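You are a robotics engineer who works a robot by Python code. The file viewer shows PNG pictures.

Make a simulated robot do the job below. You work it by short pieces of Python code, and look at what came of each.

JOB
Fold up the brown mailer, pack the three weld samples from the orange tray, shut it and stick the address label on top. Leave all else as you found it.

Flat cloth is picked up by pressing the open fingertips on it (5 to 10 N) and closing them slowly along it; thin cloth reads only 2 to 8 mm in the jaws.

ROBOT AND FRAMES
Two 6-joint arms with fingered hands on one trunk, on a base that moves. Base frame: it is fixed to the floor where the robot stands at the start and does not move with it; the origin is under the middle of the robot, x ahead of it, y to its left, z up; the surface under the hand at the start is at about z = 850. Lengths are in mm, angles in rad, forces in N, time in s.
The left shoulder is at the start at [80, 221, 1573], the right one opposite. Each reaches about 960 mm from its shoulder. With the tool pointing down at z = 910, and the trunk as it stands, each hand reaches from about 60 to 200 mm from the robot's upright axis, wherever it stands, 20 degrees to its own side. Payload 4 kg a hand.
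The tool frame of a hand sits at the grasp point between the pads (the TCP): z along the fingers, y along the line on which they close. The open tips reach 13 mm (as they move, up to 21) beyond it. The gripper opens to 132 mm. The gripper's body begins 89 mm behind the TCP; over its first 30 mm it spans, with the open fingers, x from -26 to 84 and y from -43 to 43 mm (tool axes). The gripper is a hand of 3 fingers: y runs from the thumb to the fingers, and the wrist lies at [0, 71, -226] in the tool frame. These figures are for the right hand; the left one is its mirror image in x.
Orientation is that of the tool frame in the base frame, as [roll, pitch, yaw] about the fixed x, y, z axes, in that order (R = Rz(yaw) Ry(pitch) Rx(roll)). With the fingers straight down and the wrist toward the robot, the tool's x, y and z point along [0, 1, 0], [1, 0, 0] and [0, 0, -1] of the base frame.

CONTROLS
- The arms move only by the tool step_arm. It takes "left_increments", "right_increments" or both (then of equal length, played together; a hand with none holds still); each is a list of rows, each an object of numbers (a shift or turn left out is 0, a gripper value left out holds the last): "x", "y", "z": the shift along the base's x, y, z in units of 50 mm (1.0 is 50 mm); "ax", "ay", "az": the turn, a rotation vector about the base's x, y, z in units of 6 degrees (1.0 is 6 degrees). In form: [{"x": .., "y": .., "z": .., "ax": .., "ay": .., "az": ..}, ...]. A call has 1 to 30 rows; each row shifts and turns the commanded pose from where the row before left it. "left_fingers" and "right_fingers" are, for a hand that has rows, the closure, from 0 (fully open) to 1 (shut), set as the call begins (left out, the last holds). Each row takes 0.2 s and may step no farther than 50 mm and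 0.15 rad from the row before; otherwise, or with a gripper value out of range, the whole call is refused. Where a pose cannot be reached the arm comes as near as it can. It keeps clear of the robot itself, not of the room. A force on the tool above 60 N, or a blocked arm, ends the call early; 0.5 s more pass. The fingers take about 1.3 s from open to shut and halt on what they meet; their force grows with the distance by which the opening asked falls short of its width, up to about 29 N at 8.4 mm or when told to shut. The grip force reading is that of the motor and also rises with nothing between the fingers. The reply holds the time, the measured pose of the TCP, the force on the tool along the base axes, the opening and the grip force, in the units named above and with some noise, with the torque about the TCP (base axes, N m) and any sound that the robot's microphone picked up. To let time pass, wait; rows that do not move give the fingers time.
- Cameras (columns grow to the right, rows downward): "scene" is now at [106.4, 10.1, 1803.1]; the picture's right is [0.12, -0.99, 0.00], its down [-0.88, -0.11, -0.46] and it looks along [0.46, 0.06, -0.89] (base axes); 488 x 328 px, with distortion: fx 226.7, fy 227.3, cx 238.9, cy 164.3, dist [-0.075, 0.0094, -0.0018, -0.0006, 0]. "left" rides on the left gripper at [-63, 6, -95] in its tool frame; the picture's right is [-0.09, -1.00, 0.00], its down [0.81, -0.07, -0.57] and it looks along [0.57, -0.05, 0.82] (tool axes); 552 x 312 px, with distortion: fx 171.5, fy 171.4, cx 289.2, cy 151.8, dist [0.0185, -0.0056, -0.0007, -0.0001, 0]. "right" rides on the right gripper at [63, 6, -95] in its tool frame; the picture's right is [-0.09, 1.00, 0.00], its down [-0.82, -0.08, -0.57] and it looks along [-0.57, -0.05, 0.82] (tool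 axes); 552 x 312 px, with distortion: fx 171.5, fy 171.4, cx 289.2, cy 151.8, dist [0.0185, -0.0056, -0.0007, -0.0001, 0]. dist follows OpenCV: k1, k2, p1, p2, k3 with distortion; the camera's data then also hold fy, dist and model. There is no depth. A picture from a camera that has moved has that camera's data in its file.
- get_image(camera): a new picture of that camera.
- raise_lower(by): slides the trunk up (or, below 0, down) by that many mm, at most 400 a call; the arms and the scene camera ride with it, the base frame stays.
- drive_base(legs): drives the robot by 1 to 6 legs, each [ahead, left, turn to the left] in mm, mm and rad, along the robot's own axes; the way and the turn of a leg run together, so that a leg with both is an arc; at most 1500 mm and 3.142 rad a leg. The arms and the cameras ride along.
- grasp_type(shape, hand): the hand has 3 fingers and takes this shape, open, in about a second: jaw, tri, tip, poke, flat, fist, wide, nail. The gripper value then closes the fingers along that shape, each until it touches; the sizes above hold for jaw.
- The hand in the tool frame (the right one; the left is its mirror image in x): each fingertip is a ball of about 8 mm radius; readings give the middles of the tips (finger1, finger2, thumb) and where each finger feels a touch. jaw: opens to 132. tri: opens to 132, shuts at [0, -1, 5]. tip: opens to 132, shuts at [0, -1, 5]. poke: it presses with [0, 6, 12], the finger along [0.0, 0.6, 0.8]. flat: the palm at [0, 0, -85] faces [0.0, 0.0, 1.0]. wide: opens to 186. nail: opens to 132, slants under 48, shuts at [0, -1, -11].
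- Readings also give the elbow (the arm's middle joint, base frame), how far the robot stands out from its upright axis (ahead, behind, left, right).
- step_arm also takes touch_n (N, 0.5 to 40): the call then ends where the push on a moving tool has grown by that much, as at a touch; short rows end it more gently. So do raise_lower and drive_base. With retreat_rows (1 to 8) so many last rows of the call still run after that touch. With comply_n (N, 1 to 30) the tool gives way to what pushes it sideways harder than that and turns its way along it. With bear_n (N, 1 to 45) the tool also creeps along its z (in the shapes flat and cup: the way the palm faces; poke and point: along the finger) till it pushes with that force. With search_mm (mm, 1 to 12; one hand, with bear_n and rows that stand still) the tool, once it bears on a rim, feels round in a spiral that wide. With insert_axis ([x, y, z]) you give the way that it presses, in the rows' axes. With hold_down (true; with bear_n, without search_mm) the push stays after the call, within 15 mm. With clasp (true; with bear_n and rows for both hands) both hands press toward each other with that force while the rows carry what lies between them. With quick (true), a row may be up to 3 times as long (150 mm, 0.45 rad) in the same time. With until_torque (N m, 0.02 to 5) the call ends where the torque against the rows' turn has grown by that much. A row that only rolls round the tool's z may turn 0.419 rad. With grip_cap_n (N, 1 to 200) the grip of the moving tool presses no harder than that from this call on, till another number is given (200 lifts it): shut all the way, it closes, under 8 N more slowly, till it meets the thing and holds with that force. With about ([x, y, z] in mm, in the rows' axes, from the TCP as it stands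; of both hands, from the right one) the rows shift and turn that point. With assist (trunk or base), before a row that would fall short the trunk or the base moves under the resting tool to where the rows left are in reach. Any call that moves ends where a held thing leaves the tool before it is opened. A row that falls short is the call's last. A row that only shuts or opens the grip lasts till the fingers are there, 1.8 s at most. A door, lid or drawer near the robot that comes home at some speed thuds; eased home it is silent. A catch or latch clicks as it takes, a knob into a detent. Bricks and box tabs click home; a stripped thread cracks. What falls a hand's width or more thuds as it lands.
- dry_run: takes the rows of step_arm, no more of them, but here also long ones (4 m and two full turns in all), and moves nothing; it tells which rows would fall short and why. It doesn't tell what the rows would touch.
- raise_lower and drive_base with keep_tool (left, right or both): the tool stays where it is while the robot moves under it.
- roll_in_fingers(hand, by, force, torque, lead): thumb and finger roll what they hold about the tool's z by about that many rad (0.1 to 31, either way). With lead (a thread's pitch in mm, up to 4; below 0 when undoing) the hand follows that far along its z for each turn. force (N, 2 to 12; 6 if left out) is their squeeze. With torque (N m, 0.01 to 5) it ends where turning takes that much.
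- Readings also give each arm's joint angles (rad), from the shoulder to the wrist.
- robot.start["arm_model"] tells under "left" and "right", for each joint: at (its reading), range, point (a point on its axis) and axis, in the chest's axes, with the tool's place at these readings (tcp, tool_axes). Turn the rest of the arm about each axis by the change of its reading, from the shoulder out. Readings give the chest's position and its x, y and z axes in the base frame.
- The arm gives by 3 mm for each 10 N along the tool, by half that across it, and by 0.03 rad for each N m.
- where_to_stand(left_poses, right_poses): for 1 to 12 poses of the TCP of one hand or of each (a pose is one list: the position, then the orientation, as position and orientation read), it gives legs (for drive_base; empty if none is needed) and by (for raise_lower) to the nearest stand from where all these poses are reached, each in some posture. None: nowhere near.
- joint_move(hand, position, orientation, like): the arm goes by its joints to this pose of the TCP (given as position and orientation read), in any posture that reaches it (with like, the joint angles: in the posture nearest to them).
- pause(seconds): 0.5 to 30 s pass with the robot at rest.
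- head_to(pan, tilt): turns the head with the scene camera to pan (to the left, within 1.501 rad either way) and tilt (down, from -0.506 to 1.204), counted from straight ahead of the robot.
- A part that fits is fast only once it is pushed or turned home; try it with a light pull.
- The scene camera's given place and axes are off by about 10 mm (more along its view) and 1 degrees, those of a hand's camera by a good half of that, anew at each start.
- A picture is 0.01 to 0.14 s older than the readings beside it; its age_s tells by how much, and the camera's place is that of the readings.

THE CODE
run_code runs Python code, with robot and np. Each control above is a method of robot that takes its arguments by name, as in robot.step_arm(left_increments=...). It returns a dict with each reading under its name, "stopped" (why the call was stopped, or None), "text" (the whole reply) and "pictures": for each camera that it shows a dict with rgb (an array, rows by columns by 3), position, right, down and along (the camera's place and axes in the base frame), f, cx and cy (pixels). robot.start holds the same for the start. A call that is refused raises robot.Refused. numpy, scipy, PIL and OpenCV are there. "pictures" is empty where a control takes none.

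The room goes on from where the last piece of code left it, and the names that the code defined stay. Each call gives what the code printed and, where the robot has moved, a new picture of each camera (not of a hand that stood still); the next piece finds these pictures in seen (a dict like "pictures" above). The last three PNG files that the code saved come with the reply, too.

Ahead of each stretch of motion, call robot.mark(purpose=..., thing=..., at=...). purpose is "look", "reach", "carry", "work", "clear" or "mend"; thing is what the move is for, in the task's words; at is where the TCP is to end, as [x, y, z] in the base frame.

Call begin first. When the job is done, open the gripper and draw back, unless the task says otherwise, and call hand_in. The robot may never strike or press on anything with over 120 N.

Request:
begin()

```text
The code runs in /workdir/runs/start0.
clock: 0.0
left_position: [442.2, 593.9, 985.2]
left_orientation: [3.14, -0.001, 1.57]
left_contact_force: [-0.1, -0.5, -0.1]
left_ft_torque: [0.0, 0.02, 0.01]
left_gripper_width: 131.9
left_grasp_force: 0.1
left_shape: jaw
left_fingertips: [[-12.2, 74.0, 5.1], [12.4, 74.1, 4.7], [0.2, -74.9, 4.1]]
left_joint angles: [0.714, 0.557, 0.0, 0.944, -0.483, -2.014, -0.81]
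left_elbow: [253.9, 372.9, 1273.8]
right_position: [624.7, -271.9, 986.0]
right_orientation: [-3.139, 0.002, 1.571]
right_contact_force: [0.0, 0.7, 0.4]
right_ft_torque: [-0.03, 0.0, 0.01]
right_gripper_width: 132.1
right_grasp_force: 0.1
right_shape: jaw
right_fingertips: [[12.0, 74.1, 5.2], [-11.2, 74.3, 4.9], [0.0, -74.9, 4.3]]
right_joint angles: [0.084, 0.778, 0.0, 0.55, -0.059, -2.023, -0.091]
right_elbow: [370.4, -244.9, 1330.5]
trunk travel left (down, up): [-825.0, 15.0]
robot x, y, heading: [0.8, -0.2, 0.001]
stands out: [752.0, 290.0, 651.0, 314.0]
chest position: [3.9, 2.1, 1571.2]
chest axes: [[1.0, 0.0, -0.0032], [0.0, 1.0, -0.0009], [0.0032, 0.0009, 1.0]]
head pan, tilt: [0.12, 1.086]
at 0 s; pictures: scene, right, left
```

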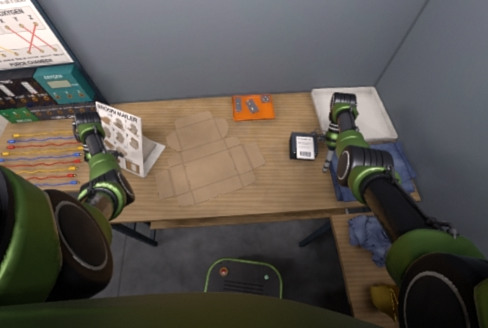

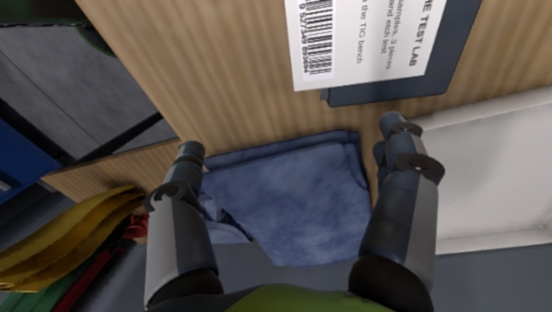

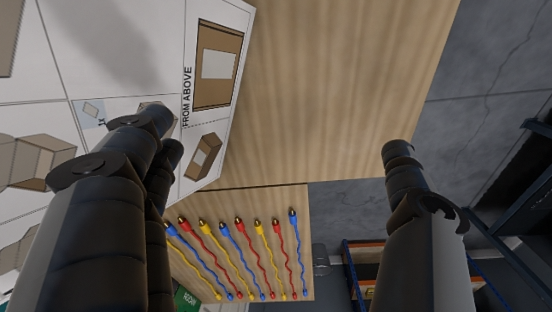

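```python
import numpy as np, cv2, json
from PIL import Image
print(robot.start.keys())
for k,v in robot.start.items():
    if k not in('pictures','text'): print(k, v)
for c,p in robot.start['pictures'].items():
    print(c,{k:v for k,v in p.items() if k!='rgb'})
def up(rgb,box=None,s=4,name='a.png'):
    im=Image.fromarray(rgb)
    if box: im=im.crop(box)
    im=im.resize((im.width*s,im.height*s),Image.BICUBIC); im.save(name)
P=robot.start['pictures']
up(P['scene']['rgb'],(80,70,340,230),6,'a.png')
up(P['left']['rgb'],None,3,'b.png')
up(P['right']['rgb'],None,3,'c.png')
```

```text
dict_keys(['stopped', 'text', 'clock', 'left_position', 'left_orientation', 'left_contact_force', 'left_ft_torque', 'left_gripper_width', 'left_grasp_force', 'left_shape', 'left_fingertips', 'left_joint angles', 'left_elbow', 'right_position', 'right_orientation', 'right_contact_force', 'right_ft_torque', 'right_gripper_width', 'right_grasp_force', 'right_shape', 'right_fingertips', 'right_joint angles', 'right_elbow', 'trunk travel left (down, up)', 'robot x, y, heading', 'stands out', 'chest position', 'chest axes', 'head pan, tilt', 'pictures', 'arm_model'])
stopped None
clock 0.0
left_position [442.2, 593.9, 985.2]
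left_orientation [3.14, -0.001, 1.57]
left_contact_force [-0.1, -0.5, -0.1]
left_ft_torque [0.0, 0.02, 0.01]
left_gripper_width 131.9
left_grasp_force 0.1
left_shape jaw
left_fingertips [[-12.2, 74.0, 5.1], [12.4, 74.1, 4.7], [0.2, -74.9, 4.1]]
left_joint angles [0.714, 0.557, 0.0, 0.944, -0.483, -2.014, -0.81]
left_elbow [253.9, 372.9, 1273.8]
right_position [624.7, -271.9, 986.0]
right_orientation [-3.139, 0.002, 1.571]
right_contact_force [0.0, 0.7, 0.4]
right_ft_torque [-0.03, 0.0, 0.01]
right_gripper_width 132.1
right_grasp_force 0.1
right_shape jaw
right_fingertips [[12.0, 74.1, 5.2], [-11.2, 74.3, 4.9], [0.0, -74.9, 4.3]]
right_joint angles [0.084, 0.778, 0.0, 0.55, -0.059, -2.023, -0.091]
right_elbow [370.4, -244.9, 1330.5]
trunk travel left (down, up) [-825.0, 15.0]
robot x, y, heading [0.8, -0.2, 0.001]
stands out [752.0, 290.0, 651.0, 314.0]
chest position [3.9, 2.1, 1571.2]
chest axes [[1.0, 0.0, -0.0032], [0.0, 1.0, -0.0009], [0.0032, 0.0009, 1.0]]
head pan, tilt [0.12, 1.086]
arm_model {'left': {'at': [0.71419, 0.55659, 0.0, 0.94457, -0.48381, -2.01428, -0.80966], 'range': [[-1.8675, 1.8675], [-1.15192, 2.16421], [0.0, 0.0], [0.03491, 2.56563], [-2.86234, 2.86234], [-2.00713, 2.00713], [-3.00197, 3.00197]], 'point': [[74.6, 219.4, 104.2], [75.0, 219.5, 0.6], [120.2, 258.5, -94.8], [250.0, 370.6, -297.1], [330.6, 440.4, -342.2], [506.0, 592.4, -357.7], [461.3, 592.5, -411.6]], 'axis': [[-0.0032, -0.0009, 1.0], [0.655, -0.7556, 0.0015], [0.0, 0.0, 0.0], [0.655, -0.7556, 0.0015], [-0.754, -0.6535, 0.0666], [0.5569, -0.6897, -0.4629], [0.6382, -0.0013, 0.7698]], 'slides': [False, False, False, False, False, False, False], 'tcp': [436.6, 592.7, -583.7], 'tool_axes': [[0.0008, 1.0, 0.0011], [1.0, -0.0008, 0.0059], [0.0059, 0.0011, -1.0]]}, 'right': {'at': [0.0843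, 0.77877, 0.0, 0.55013, -0.06021, -2.02266, -0.09111], 'range': [[-1.8675, 1.8675], [-1.15192, 2.16421], [0.0, 0.0], [0.03491, 2.56563], [-2.86234, 2.86234], [-2.00713, 2.00713], [-3.00197, 3.00197]], 'point': [[74.6, -222.3, 103.8], [75.0, -222.2, 0.2], [154.0, -228.8, -79.6], [365.1, -246.4, -239.2], [462.1, -254.6, -301.9], [687.3, -273.5, -356.9], [642.6, -273.5, -410.8]], 'axis': [[0.0032, 0.0009, -1.0], [-0.0842, -0.9964, -0.0011], [0.0, 0.0, 0.0], [-0.0842, -0.9964, -0.0011], [0.9682, -0.0816, -0.2365], [-0.0699, -0.9959, 0.0573], [-0.6388, 0.0006, -0.7694]], 'slides': [False, False, False, False, False, False, False], 'tcp': [617.8, -273.4, -582.9], 'tool_axes': [[0.0, 1.0, 0.0008], [1.0, 0.0, 0.0052], [0.0052, 0.0008, -1.0]]}}
scene {'position': array([ 106.4,   10.1, 1803.1]), 'right': array([ 1.198e-01, -9.928e-01,  5.000e-04]), 'down': array([-0.8797, -0.1063, -0.4635]), 'along': array([ 0.4603,  0.0551, -0.8861]), 'f': 226.7, 'cx': 238.9, 'cy': 164.3, 'fy': 227.3, 'dist': array([-0.075 ,  0.0094, -0.0018, -0.0006,  0.    ]), 'model': 'radial', 'age_s': 0.028}
right {'position': array([ 628.8, -208.6, 1081.4]), 'right': array([ 9.956e-01, -9.400e-02,  3.000e-04]), 'down': array([-0.077 , -0.8135,  0.5764]), 'along': array([-0.0538, -0.5739, -0.8172]), 'f': 171.5, 'cx': 289.2, 'cy': 151.8, 'fy': 171.4, 'dist': array([ 0.0185, -0.0056, -0.0007, -0.0001,  0.    ]), 'model': 'radial', 'age_s': 0.042}
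left {'position': array([ 448. ,  531.6, 1080.1]), 'right': array([-9.958e-01, -9.160e-02,  9.000e-04]), 'down': array([-0.0745,  0.8159,  0.5734]), 'along': array([-0.0533,  0.5709, -0.8192]), 'f': 171.5, 'cx': 289.2, 'cy': 151.8, 'fy': 171.4, 'dist': array([ 0.0185, -0.0056, -0.0007, -0.0001,  0.    ]), 'model': 'radial', 'age_s': 0.04}
at 0 s; pictures: a.png, b.png, c.png
```

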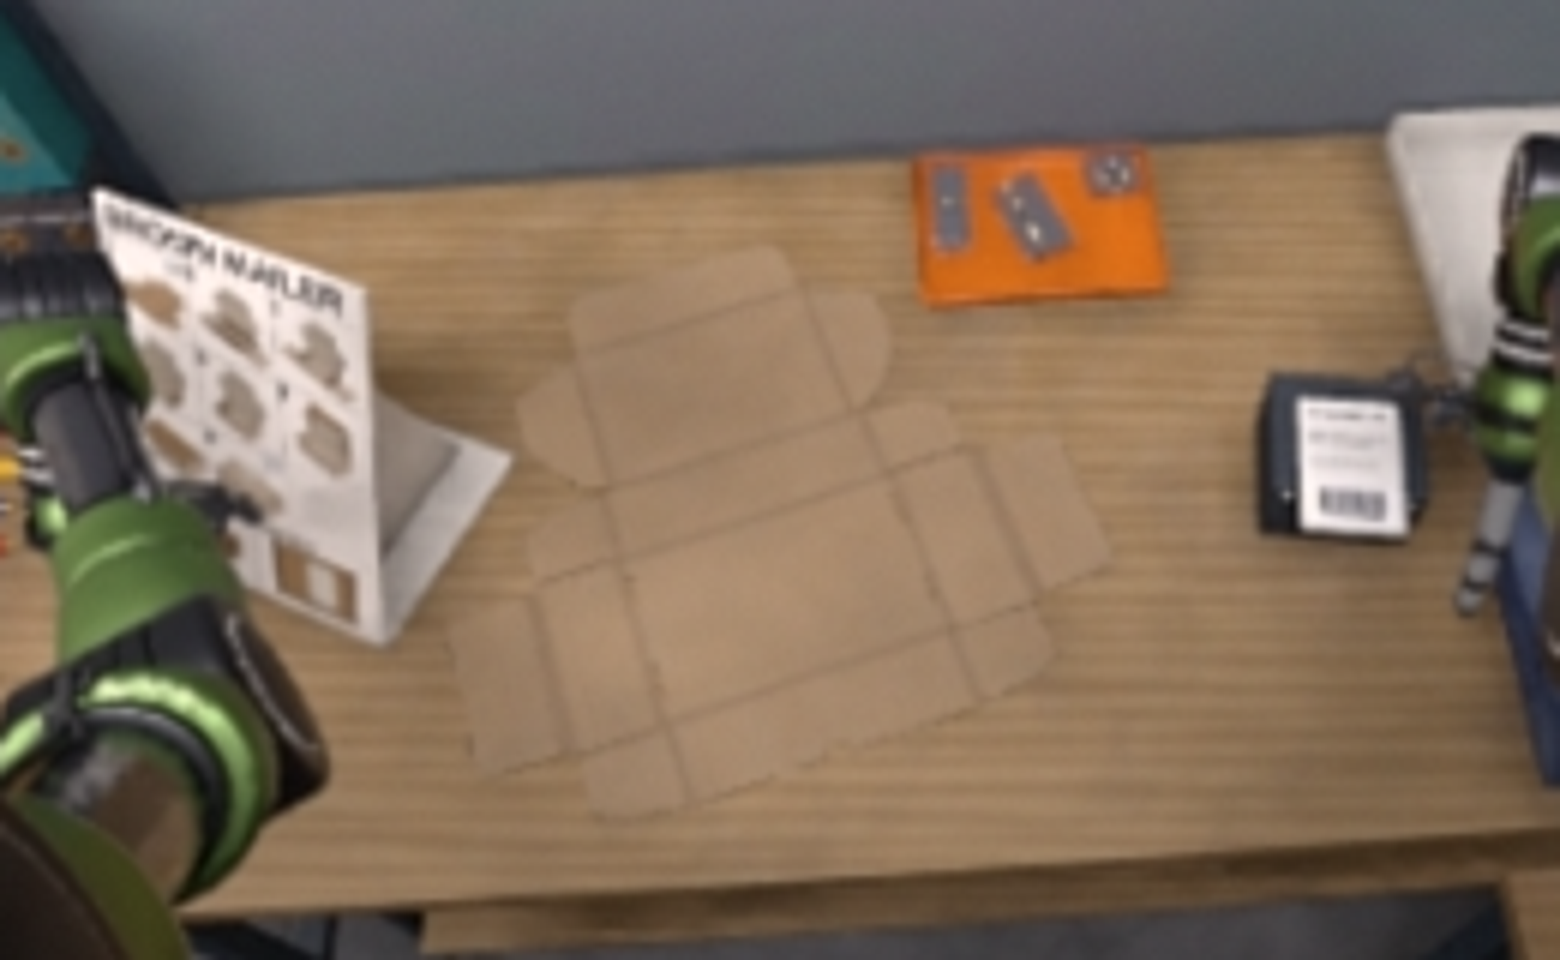

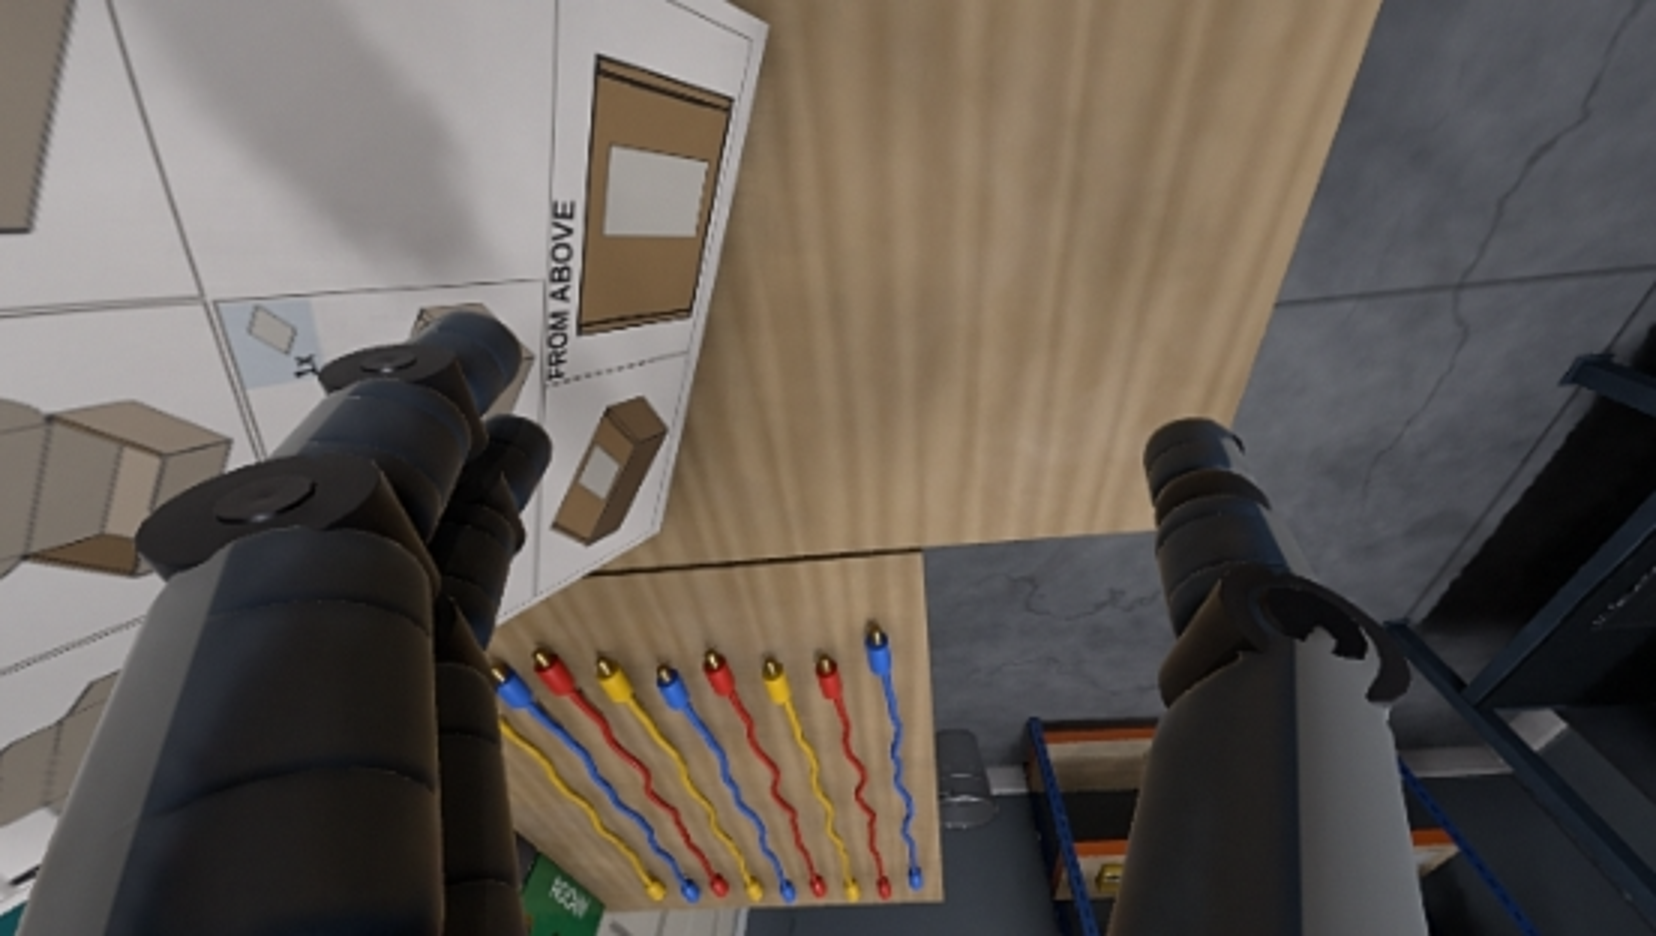

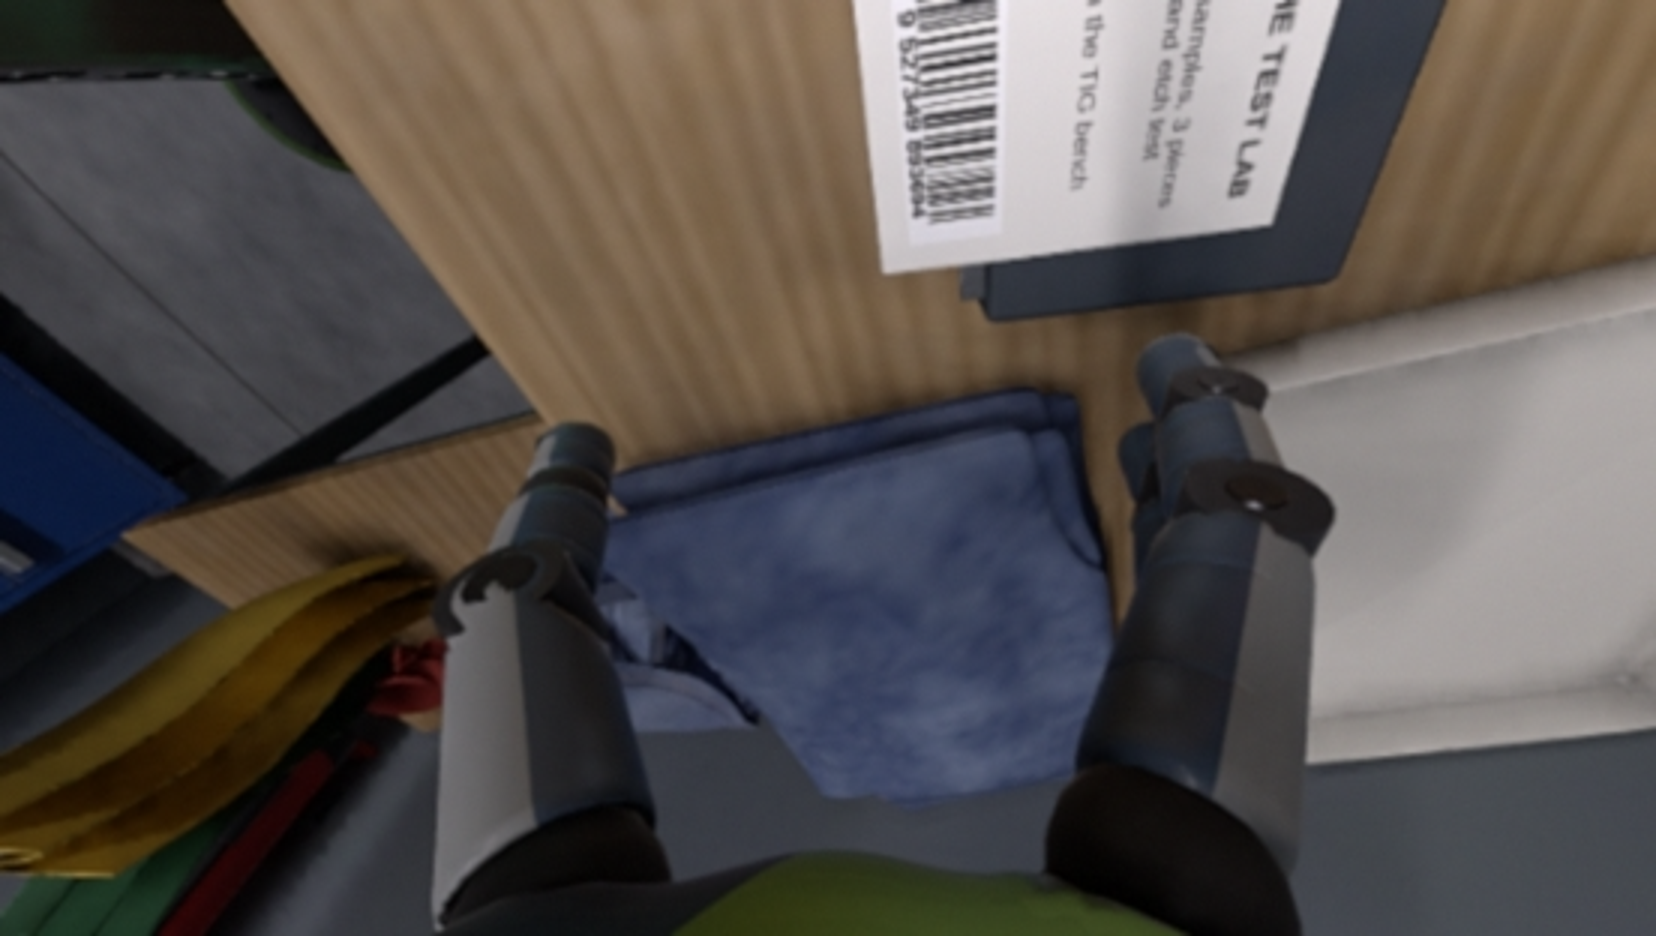

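```python
from scipy.spatial.transform import Rotation as Rot
def Kd(p):
    return np.array([[p['f'],0,p['cx']],[0,p.get('fy',p['f']),p['cy']],[0,0,1.]]), np.array(p['dist'],float)
def Rc(p): return np.array([p['right'],p['down'],p['along']],float)
def ray(p,uv):
    K,d=Kd(p)
    uv=np.array(uv,float).reshape(-1,1,2)
    n=cv2.undistortPointsIter(uv,K,d,None,None,(3,100,1e-9)).reshape(-1,2)
    v=np.c_[n,np.ones(len(n))]@Rc(p)
    return v/np.linalg.norm(v,axis=1,keepdims=True)
def onz(p,uv,z):
    v=ray(p,uv); o=np.array(p['position'],float)
    return o+v*((z-o[2])/v[:,2])[:,None]
def proj(p,X):
    K,d=Kd(p); X=np.array(X,float).reshape(-1,3)
    c=(X-np.array(p['position']))@Rc(p).T
    x=c[:,0]/c[:,2]; y=c[:,1]/c[:,2]; r2=x*x+y*y
    k1,k2,p1,p2,k3=d
    f=1+k1*r2+k2*r2**2+k3*r2**3
    xd=x*f+2*p1*x*y+p2*(r2+2*x*x); yd=y*f+p1*(r2+2*y*y)+2*p2*x*y
    uv=np.c_[K[0,0]*xd+K[0,2],K[1,1]*yd+K[1,2]]
    uv[(c[:,2]<1)|(r2>6)]=-1e4
    return uv
def avg(cam,n=8):
    ims=[]
    for i in range(n):
        r=robot.get_image(camera=cam); p=r['pictures'][cam]; ims.append(p['rgb'].astype(float))
    p=dict(p); p['rgb']=np.clip(np.mean(ims,0),0,255).astype(np.uint8); p['rgbf']=np.mean(ims,0)
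    return p
def top(p,z,xr,yr,s=2,name='a.png',grid=50,stretch=False):
    xs=np.arange(xr[1],xr[0],-1/s); ys=np.arange(yr[1],yr[0],-1/s)
    Y,X=np.meshgrid(ys,xs)
    uv=proj(p,np.c_[X.ravel(),Y.ravel(),np.full(X.size,z)]).astype(np.float32)
    src=p.get('rgbf',p['rgb']).astype(np.float32)
    im=cv2.remap(src,uv[:,0].reshape(X.shape),uv[:,1].reshape(X.shape),cv2.INTER_CUBIC)
    if stretch:
        g=cv2.GaussianBlur(im,(0,0),25*s); im=(im-g)*4+128
    im=np.clip(im,0,255).astype(np.uint8).copy()
    if grid:
        for x in np.arange(np.ceil(xr[0]/grid)*grid,xr[1],grid):
            v=int((xr[1]-x)*s); cv2.putText(im,str(int(x)),(0,v),0,0.45,(255,255,0),1)
            for y in np.arange(np.ceil(yr[0]/grid)*grid,yr[1],grid):
                u=int((yr[1]-y)*s); cv2.drawMarker(im,(u,v),(0,255,255),0,7,1)
        for y in np.arange(np.ceil(yr[0]/grid)*grid,yr[1],grid):
            u=int((yr[1]-y)*s); cv2.putText(im,str(int(y)),(u,12),0,0.45,(255,255,0),1)
    if name: Image.fromarray(im).save(name)
    return im
S0=avg('scene',16)
print({k:v for k,v in S0.items() if not k.startswith('rgb')})
top(S0,850,(280,950),(-350,750),1.5,'a.png')
top(S0,850,(320,850),(-50,520),2.5,'b.png',stretch=True)
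up(S0['rgb'],(85,95,175,185),14,'c.png')
```

```text
{'position': array([ 106.4,   10.1, 1803.1]), 'right': array([ 1.198e-01, -9.928e-01,  5.000e-04]), 'down': array([-0.8797, -0.1063, -0.4635]), 'along': array([ 0.4603,  0.0551, -0.8861]), 'f': 226.7, 'cx': 238.9, 'cy': 164.3, 'fy': 227.3, 'dist': array([-0.075 ,  0.0094, -0.0018, -0.0006,  0.    ]), 'model': 'radial', 'age_s': 0.028}
at 0 s; pictures: a.png, b.png, c.png
```

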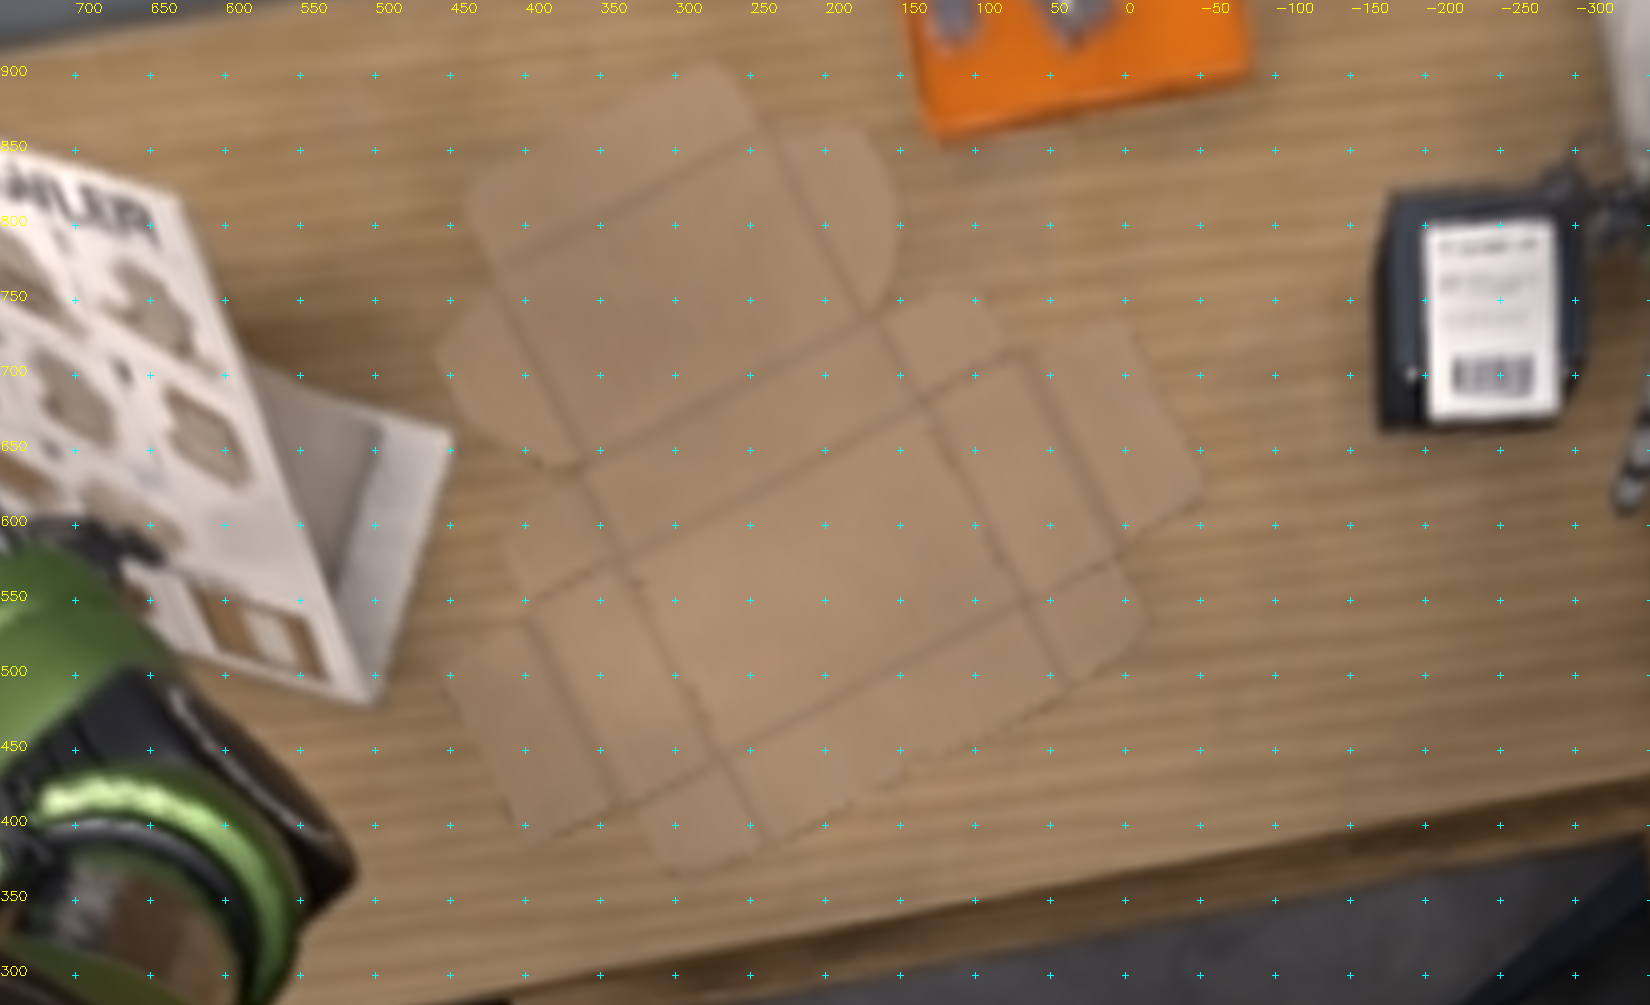

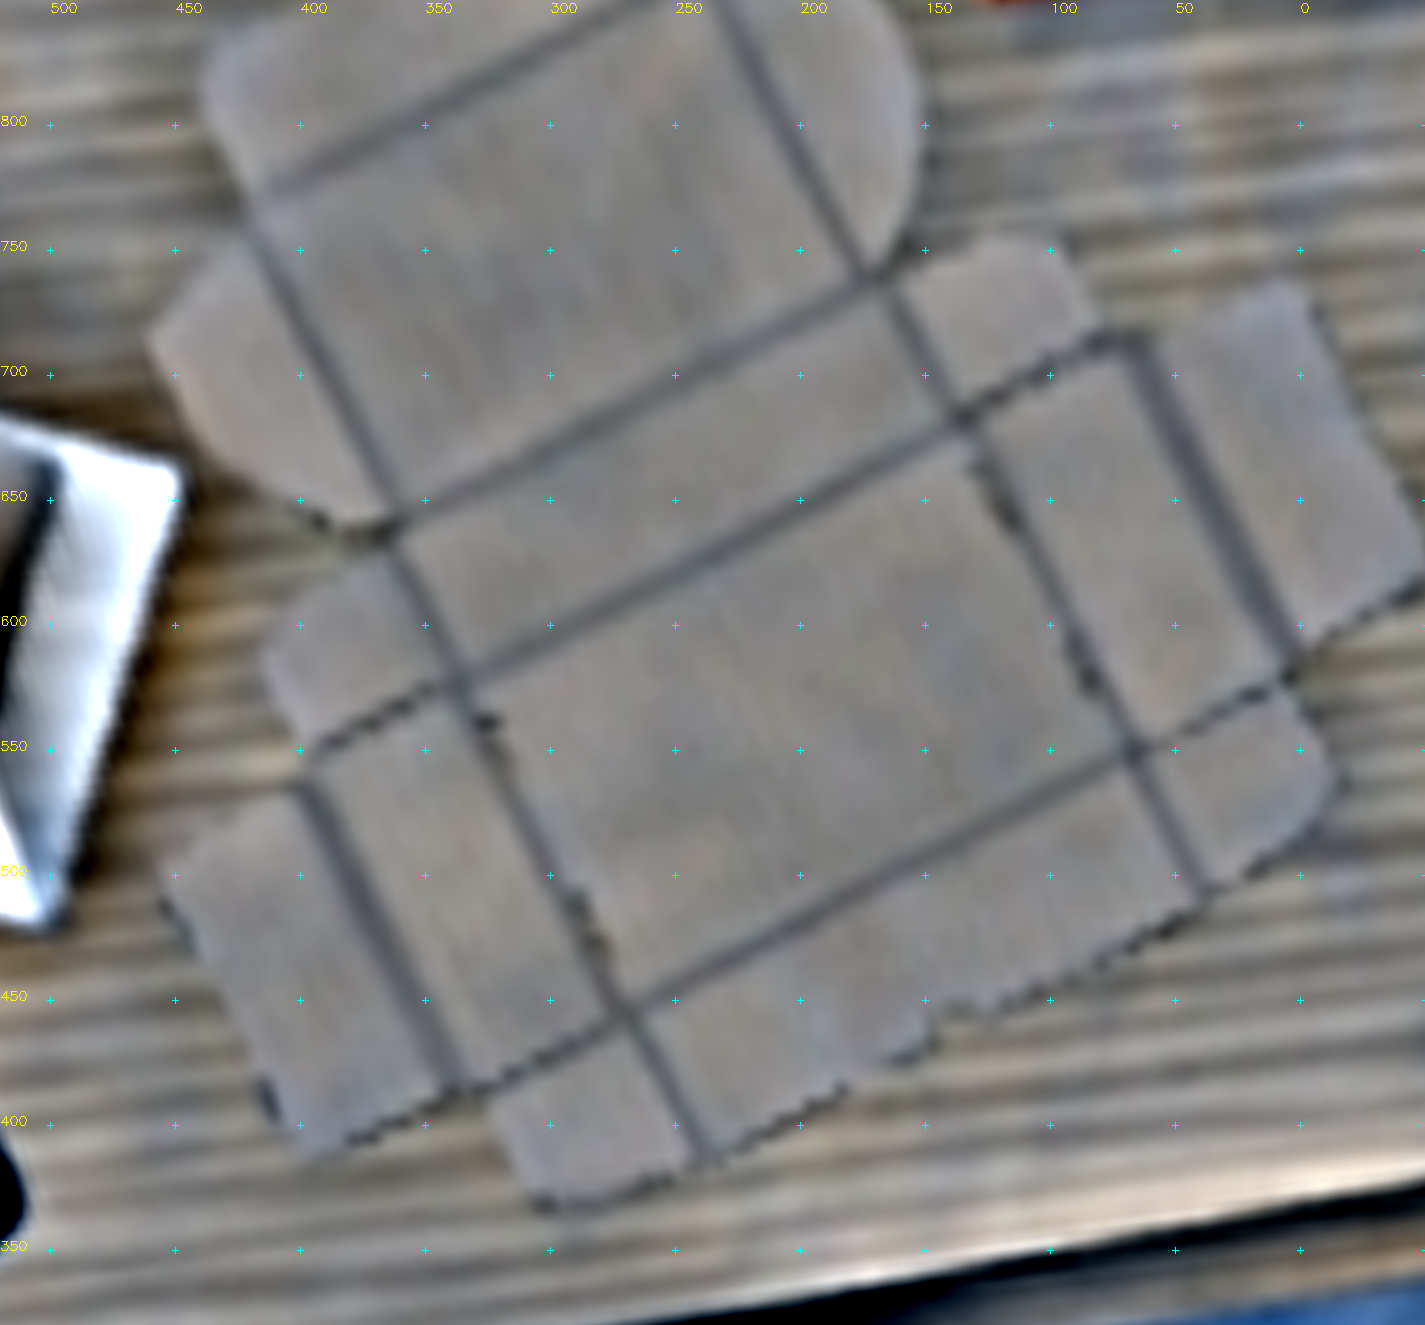

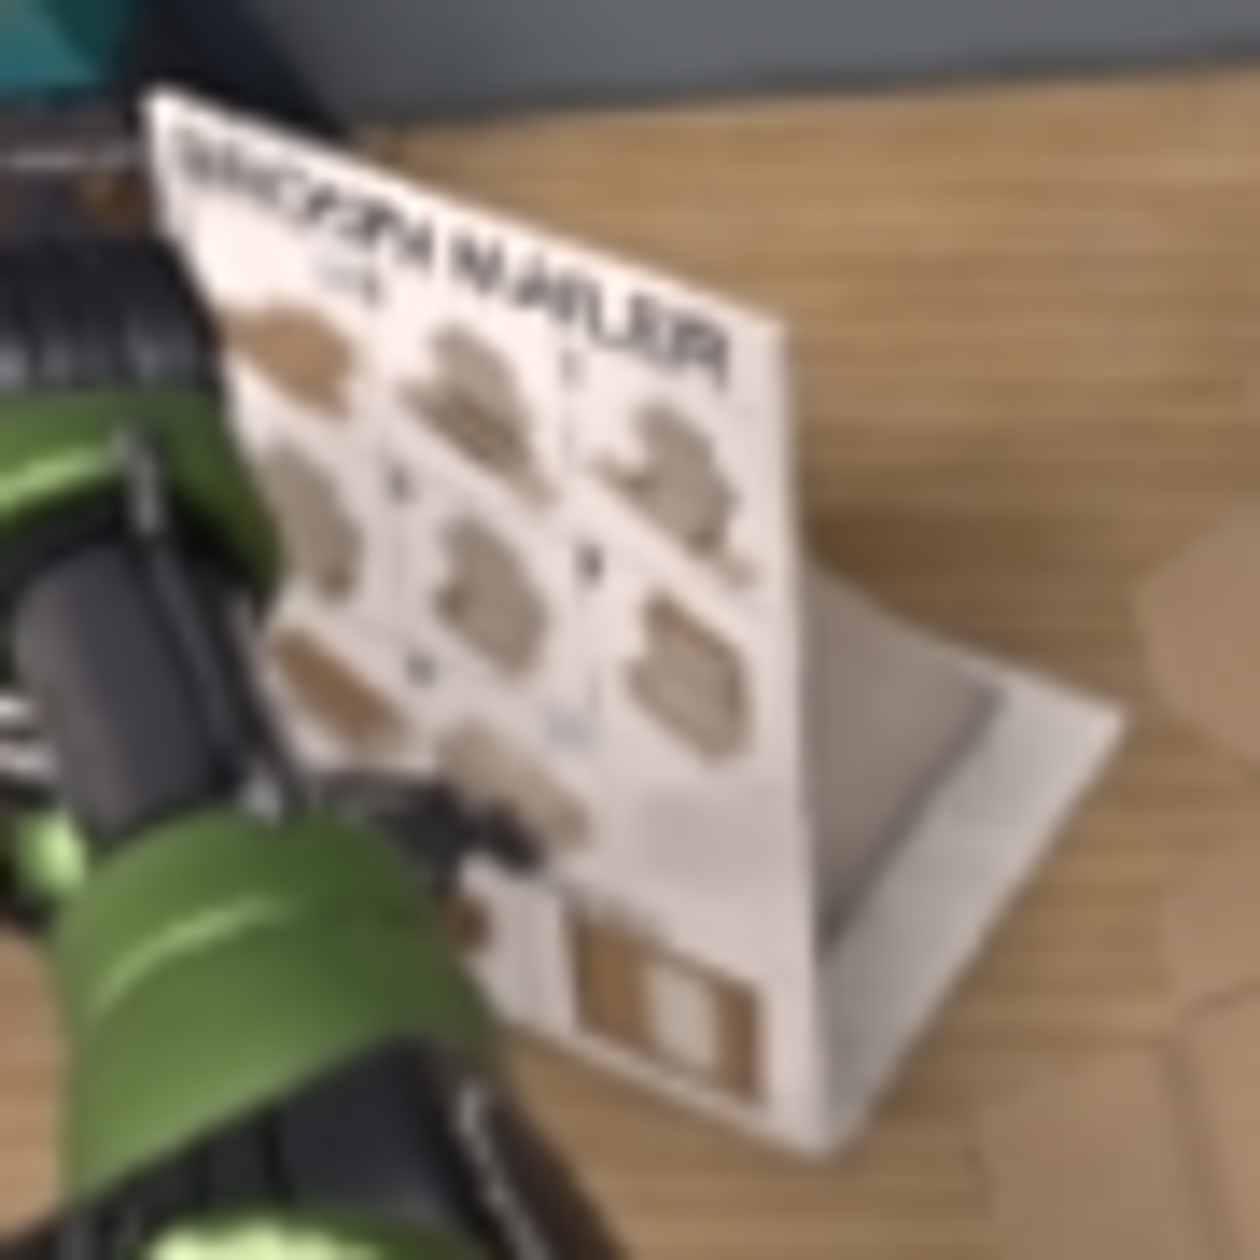

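```python
from scipy.optimize import least_squares
AM=robot.start['arm_model']
def rv(a,t): return Rot.from_rotvec(np.array(a,float)*t).as_matrix()
def rodr(a,t):
    K=np.array([[0,-a[2],a[1]],[a[2],0,-a[0]],[-a[1],a[0],0]]); return np.eye(3)+np.sin(t)*K+(1-np.cos(t))*K@K
IDX=[0,1,3,4,5,6]
ARM={}
for h in AM:
    m=AM[h]
    ARM[h]=dict(at=np.array(m['at'])[IDX],rng=np.array(m['range'])[IDX],pt=np.array(m['point'])[IDX],ax=np.array([np.array(m['axis'][i])/np.linalg.norm(m['axis'][i]) for i in IDX]),tcp=np.array(m['tcp']),R=np.array(m['tool_axes']).T)
def fk(h,q,full=False):
    m=ARM[h]; R=np.eye(3); t=np.zeros(3); pts=[]; axs=[]
    for i in range(6):
        pts.append(R@m['pt'][i]+t); axs.append(R@m['ax'][i])
        Ri=rodr(m['ax'][i],q[i]-m['at'][i]); ti=m['pt'][i]-Ri@m['pt'][i]
        t=R@ti+t; R=R@Ri
    if full: return R@m['tcp']+t,R@m['R'],np.array(pts),np.array(axs)
    return R@m['tcp']+t,R@m['R']
def ik(h,p,R,q0,it=60):
    m=ARM[h]; q=np.clip(np.array(q0,float),m['rng'][:,0],m['rng'][:,1])
    for k in range(it):
        pp,RR,pts,axs=fk(h,q,True)
        e=np.r_[p-pp,200*Rot.from_matrix(R@RR.T).as_rotvec()]
        if np.linalg.norm(e)<0.2: break
        J=np.r_[np.cross(axs,pp-pts).T,200*axs.T]
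        dq=J.T@np.linalg.solve(J@J.T+25*np.eye(6),e)
        dq*=min(1,0.4/max(1e-9,np.abs(dq).max()))
        q=np.clip(q+dq,m['rng'][:,0],m['rng'][:,1])
    return q,np.linalg.norm(e)
def margin(h,q):
    r=ARM[h]['rng']; return np.minimum(q-r[:,0],r[:,1]-q)
R0=np.array([[0,1,0],[1,0,0],[0,0,-1.]]).T
def Rz(d): return rodr(np.array([0,0,1.]),np.radians(d))
def Ry(d): return rodr(np.array([0,1,0.]),np.radians(d))
def Rx(d): return rodr(np.array([1,0,0.]),np.radians(d))
chest=np.array(robot.start['chest position'])
for h in ARM:
    print(h,fk(h,ARM[h]['at'])[0]+chest)
# map: for the right arm, which yaws are reachable with tool down, at some places & trunk heights
h='right'
for dz in (0,-150,-300):
  for pos in ([450,-100,860],[550,0,860],[650,0,860],[550,100,860]):
    out=[]
    for yaw in range(-180,180,30):
        R=Rz(yaw)@R0; best=None
        for q0 in (ARM[h]['at'],[0,0.7,0.8,0,-1.2,0],[0,0.7,0.8,0.8,-1.2,2],[0,0.7,0.8,-0.8,-1.2,-2]):
            q,e=ik(h,np.array(pos)-chest-[0,0,dz],R,q0)
            if e<1 and q[4]<0:
                mm=margin(h,q).min()
                if best is None or mm>best: best=mm
        out.append('  -- ' if best is None else '%5.2f'%best)
    print(dz,pos,' '.join(out))
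print(list(range(-180,180,30)))
```

```text
left [440.5 594.8 987.5]
right [ 621.7 -271.3  988.3]
0 [450, -100, 860]  0.44  0.26  1.00  0.69  0.39  0.17  0.06  0.05  0.14  0.34  0.63  0.97
0 [550, 0, 860]  0.65  0.03  0.89  0.74  0.31   --    --    --    --    --   0.52  0.81
0 [650, 0, 860]   --    --    --    --    --    --    --    --    --    --    --    -- 
0 [550, 100, 860]  0.58  0.03  0.64  0.20   --    --    --    --    --    --    --    -- 
-150 [450, -100, 860]  0.27  0.14  0.66  0.35  0.03   --    --    --    --    --   0.28  0.61
-150 [550, 0, 860]  0.41   --   0.60  0.52  0.23   --    --    --    --   0.06  0.32  0.62
-150 [650, 0, 860]  0.36  0.08  0.73  0.64  0.43   --    --    --    --    --   0.54  0.79
-150 [550, 100, 860]  0.61   --   0.44  0.68  0.40  0.17  0.06   --   0.06  0.12  0.32  0.60
-300 [450, -100, 860]  0.15  0.06  0.27  0.02   --    --    --    --    --    --    --   0.22
-300 [550, 0, 860]  0.27   --   0.43  0.20   --    --    --    --    --    --   0.02  0.29
-300 [650, 0, 860]  0.24  0.02  0.53  0.31  0.05   --    --    --    --    --   0.20  0.45
-300 [550, 100, 860]  0.44   --   0.30  0.35  0.09   --    --    --    --    --   0.01  0.28
[-180, -150, -120, -90, -60, -30, 0, 30, 60, 90, 120, 150]
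at 0 s; pictures: none, as the robot has not moved
```

```python
L0=avg('left',4); Rr0=avg('right',4)
def tri(ps,uvs):
    A=np.zeros((3,3)); b=np.zeros(3); rs=[]
    for p,uv in zip(ps,uvs):
        v=ray(p,uv)[0]; o=np.array(p['position']); M=np.eye(3)-np.outer(v,v); A+=M; b+=M@o; rs.append((M,o))
    X=np.linalg.solve(A,b); return X,[round(float(np.linalg.norm(M@(X-o))),1) for M,o in rs]
np.set_printoptions(precision=1,suppress=True)
print('card BR',tri([S0,L0],[(143.4,177.4),(255.5,7)]), onz(L0,(255.5,7),850),onz(L0,(219.5,179.5),850))
BR=onz(L0,(255.5,7),852)[0]; BL=onz(L0,(219.5,179.5),852)[0]
d=(BL-BR)/np.linalg.norm(BL-BR)
o=S0['position']
for uv,B in (((140.6,117.7),BR),((95.1,100.9),BL)):
    v=ray(S0,uv)[0]; t=((B-o)@d)/(v@d); print('top',o+t*v)
print('table edge',onz(S0,[(150,218.5),(330,208.5)],850))
print('table far',onz(S0,[(120,104),(300,92.5)],850))
print('tray',onz(S0,[(232,96),(271,94.5),(274,118.5),(234,121)],865))
print('label',tri([S0,Rr0],[(80+1408/6-.5,70+535/6-.5),(885/3-.5,272/3-.5)]),tri([S0,Rr0],[(80+1398/6-.5,70+402/6-.5),(1273/3-.5,225/3-.5)]))
up(S0['rgb'],(225,85,325,170),14,'a.png')
up(S0['rgb'],(100,190,400,328),5,'b.png')
```

```text
card BR (array([487.2, 513.8, 829.6]), [0.2, 0.2]) [[483.8 515.3 850. ]] [[555.  765.6 850. ]]
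top [ 636.4  472.  1094. ]
top [ 715.6  717.7 1080.6]
table edge [[ 296.3  415.6  850. ]
 [ 433.  -352.2  850. ]]
table far [[ 901.5  783.7  850. ]
 [1106.1 -224.9  850. ]]
tray [[1014.6  157.9  865. ]
 [1053.   -57.8  865. ]
 [ 884.1  -82.   865. ]
 [ 842.1  124.   865. ]]
label (array([ 629.1, -258.5,  926.8]), [6.6, 6.6]) (array([ 533.1, -171.4, 1219.5]), [1.2, 1.2])
at 0 s; pictures: a.png, b.png
```

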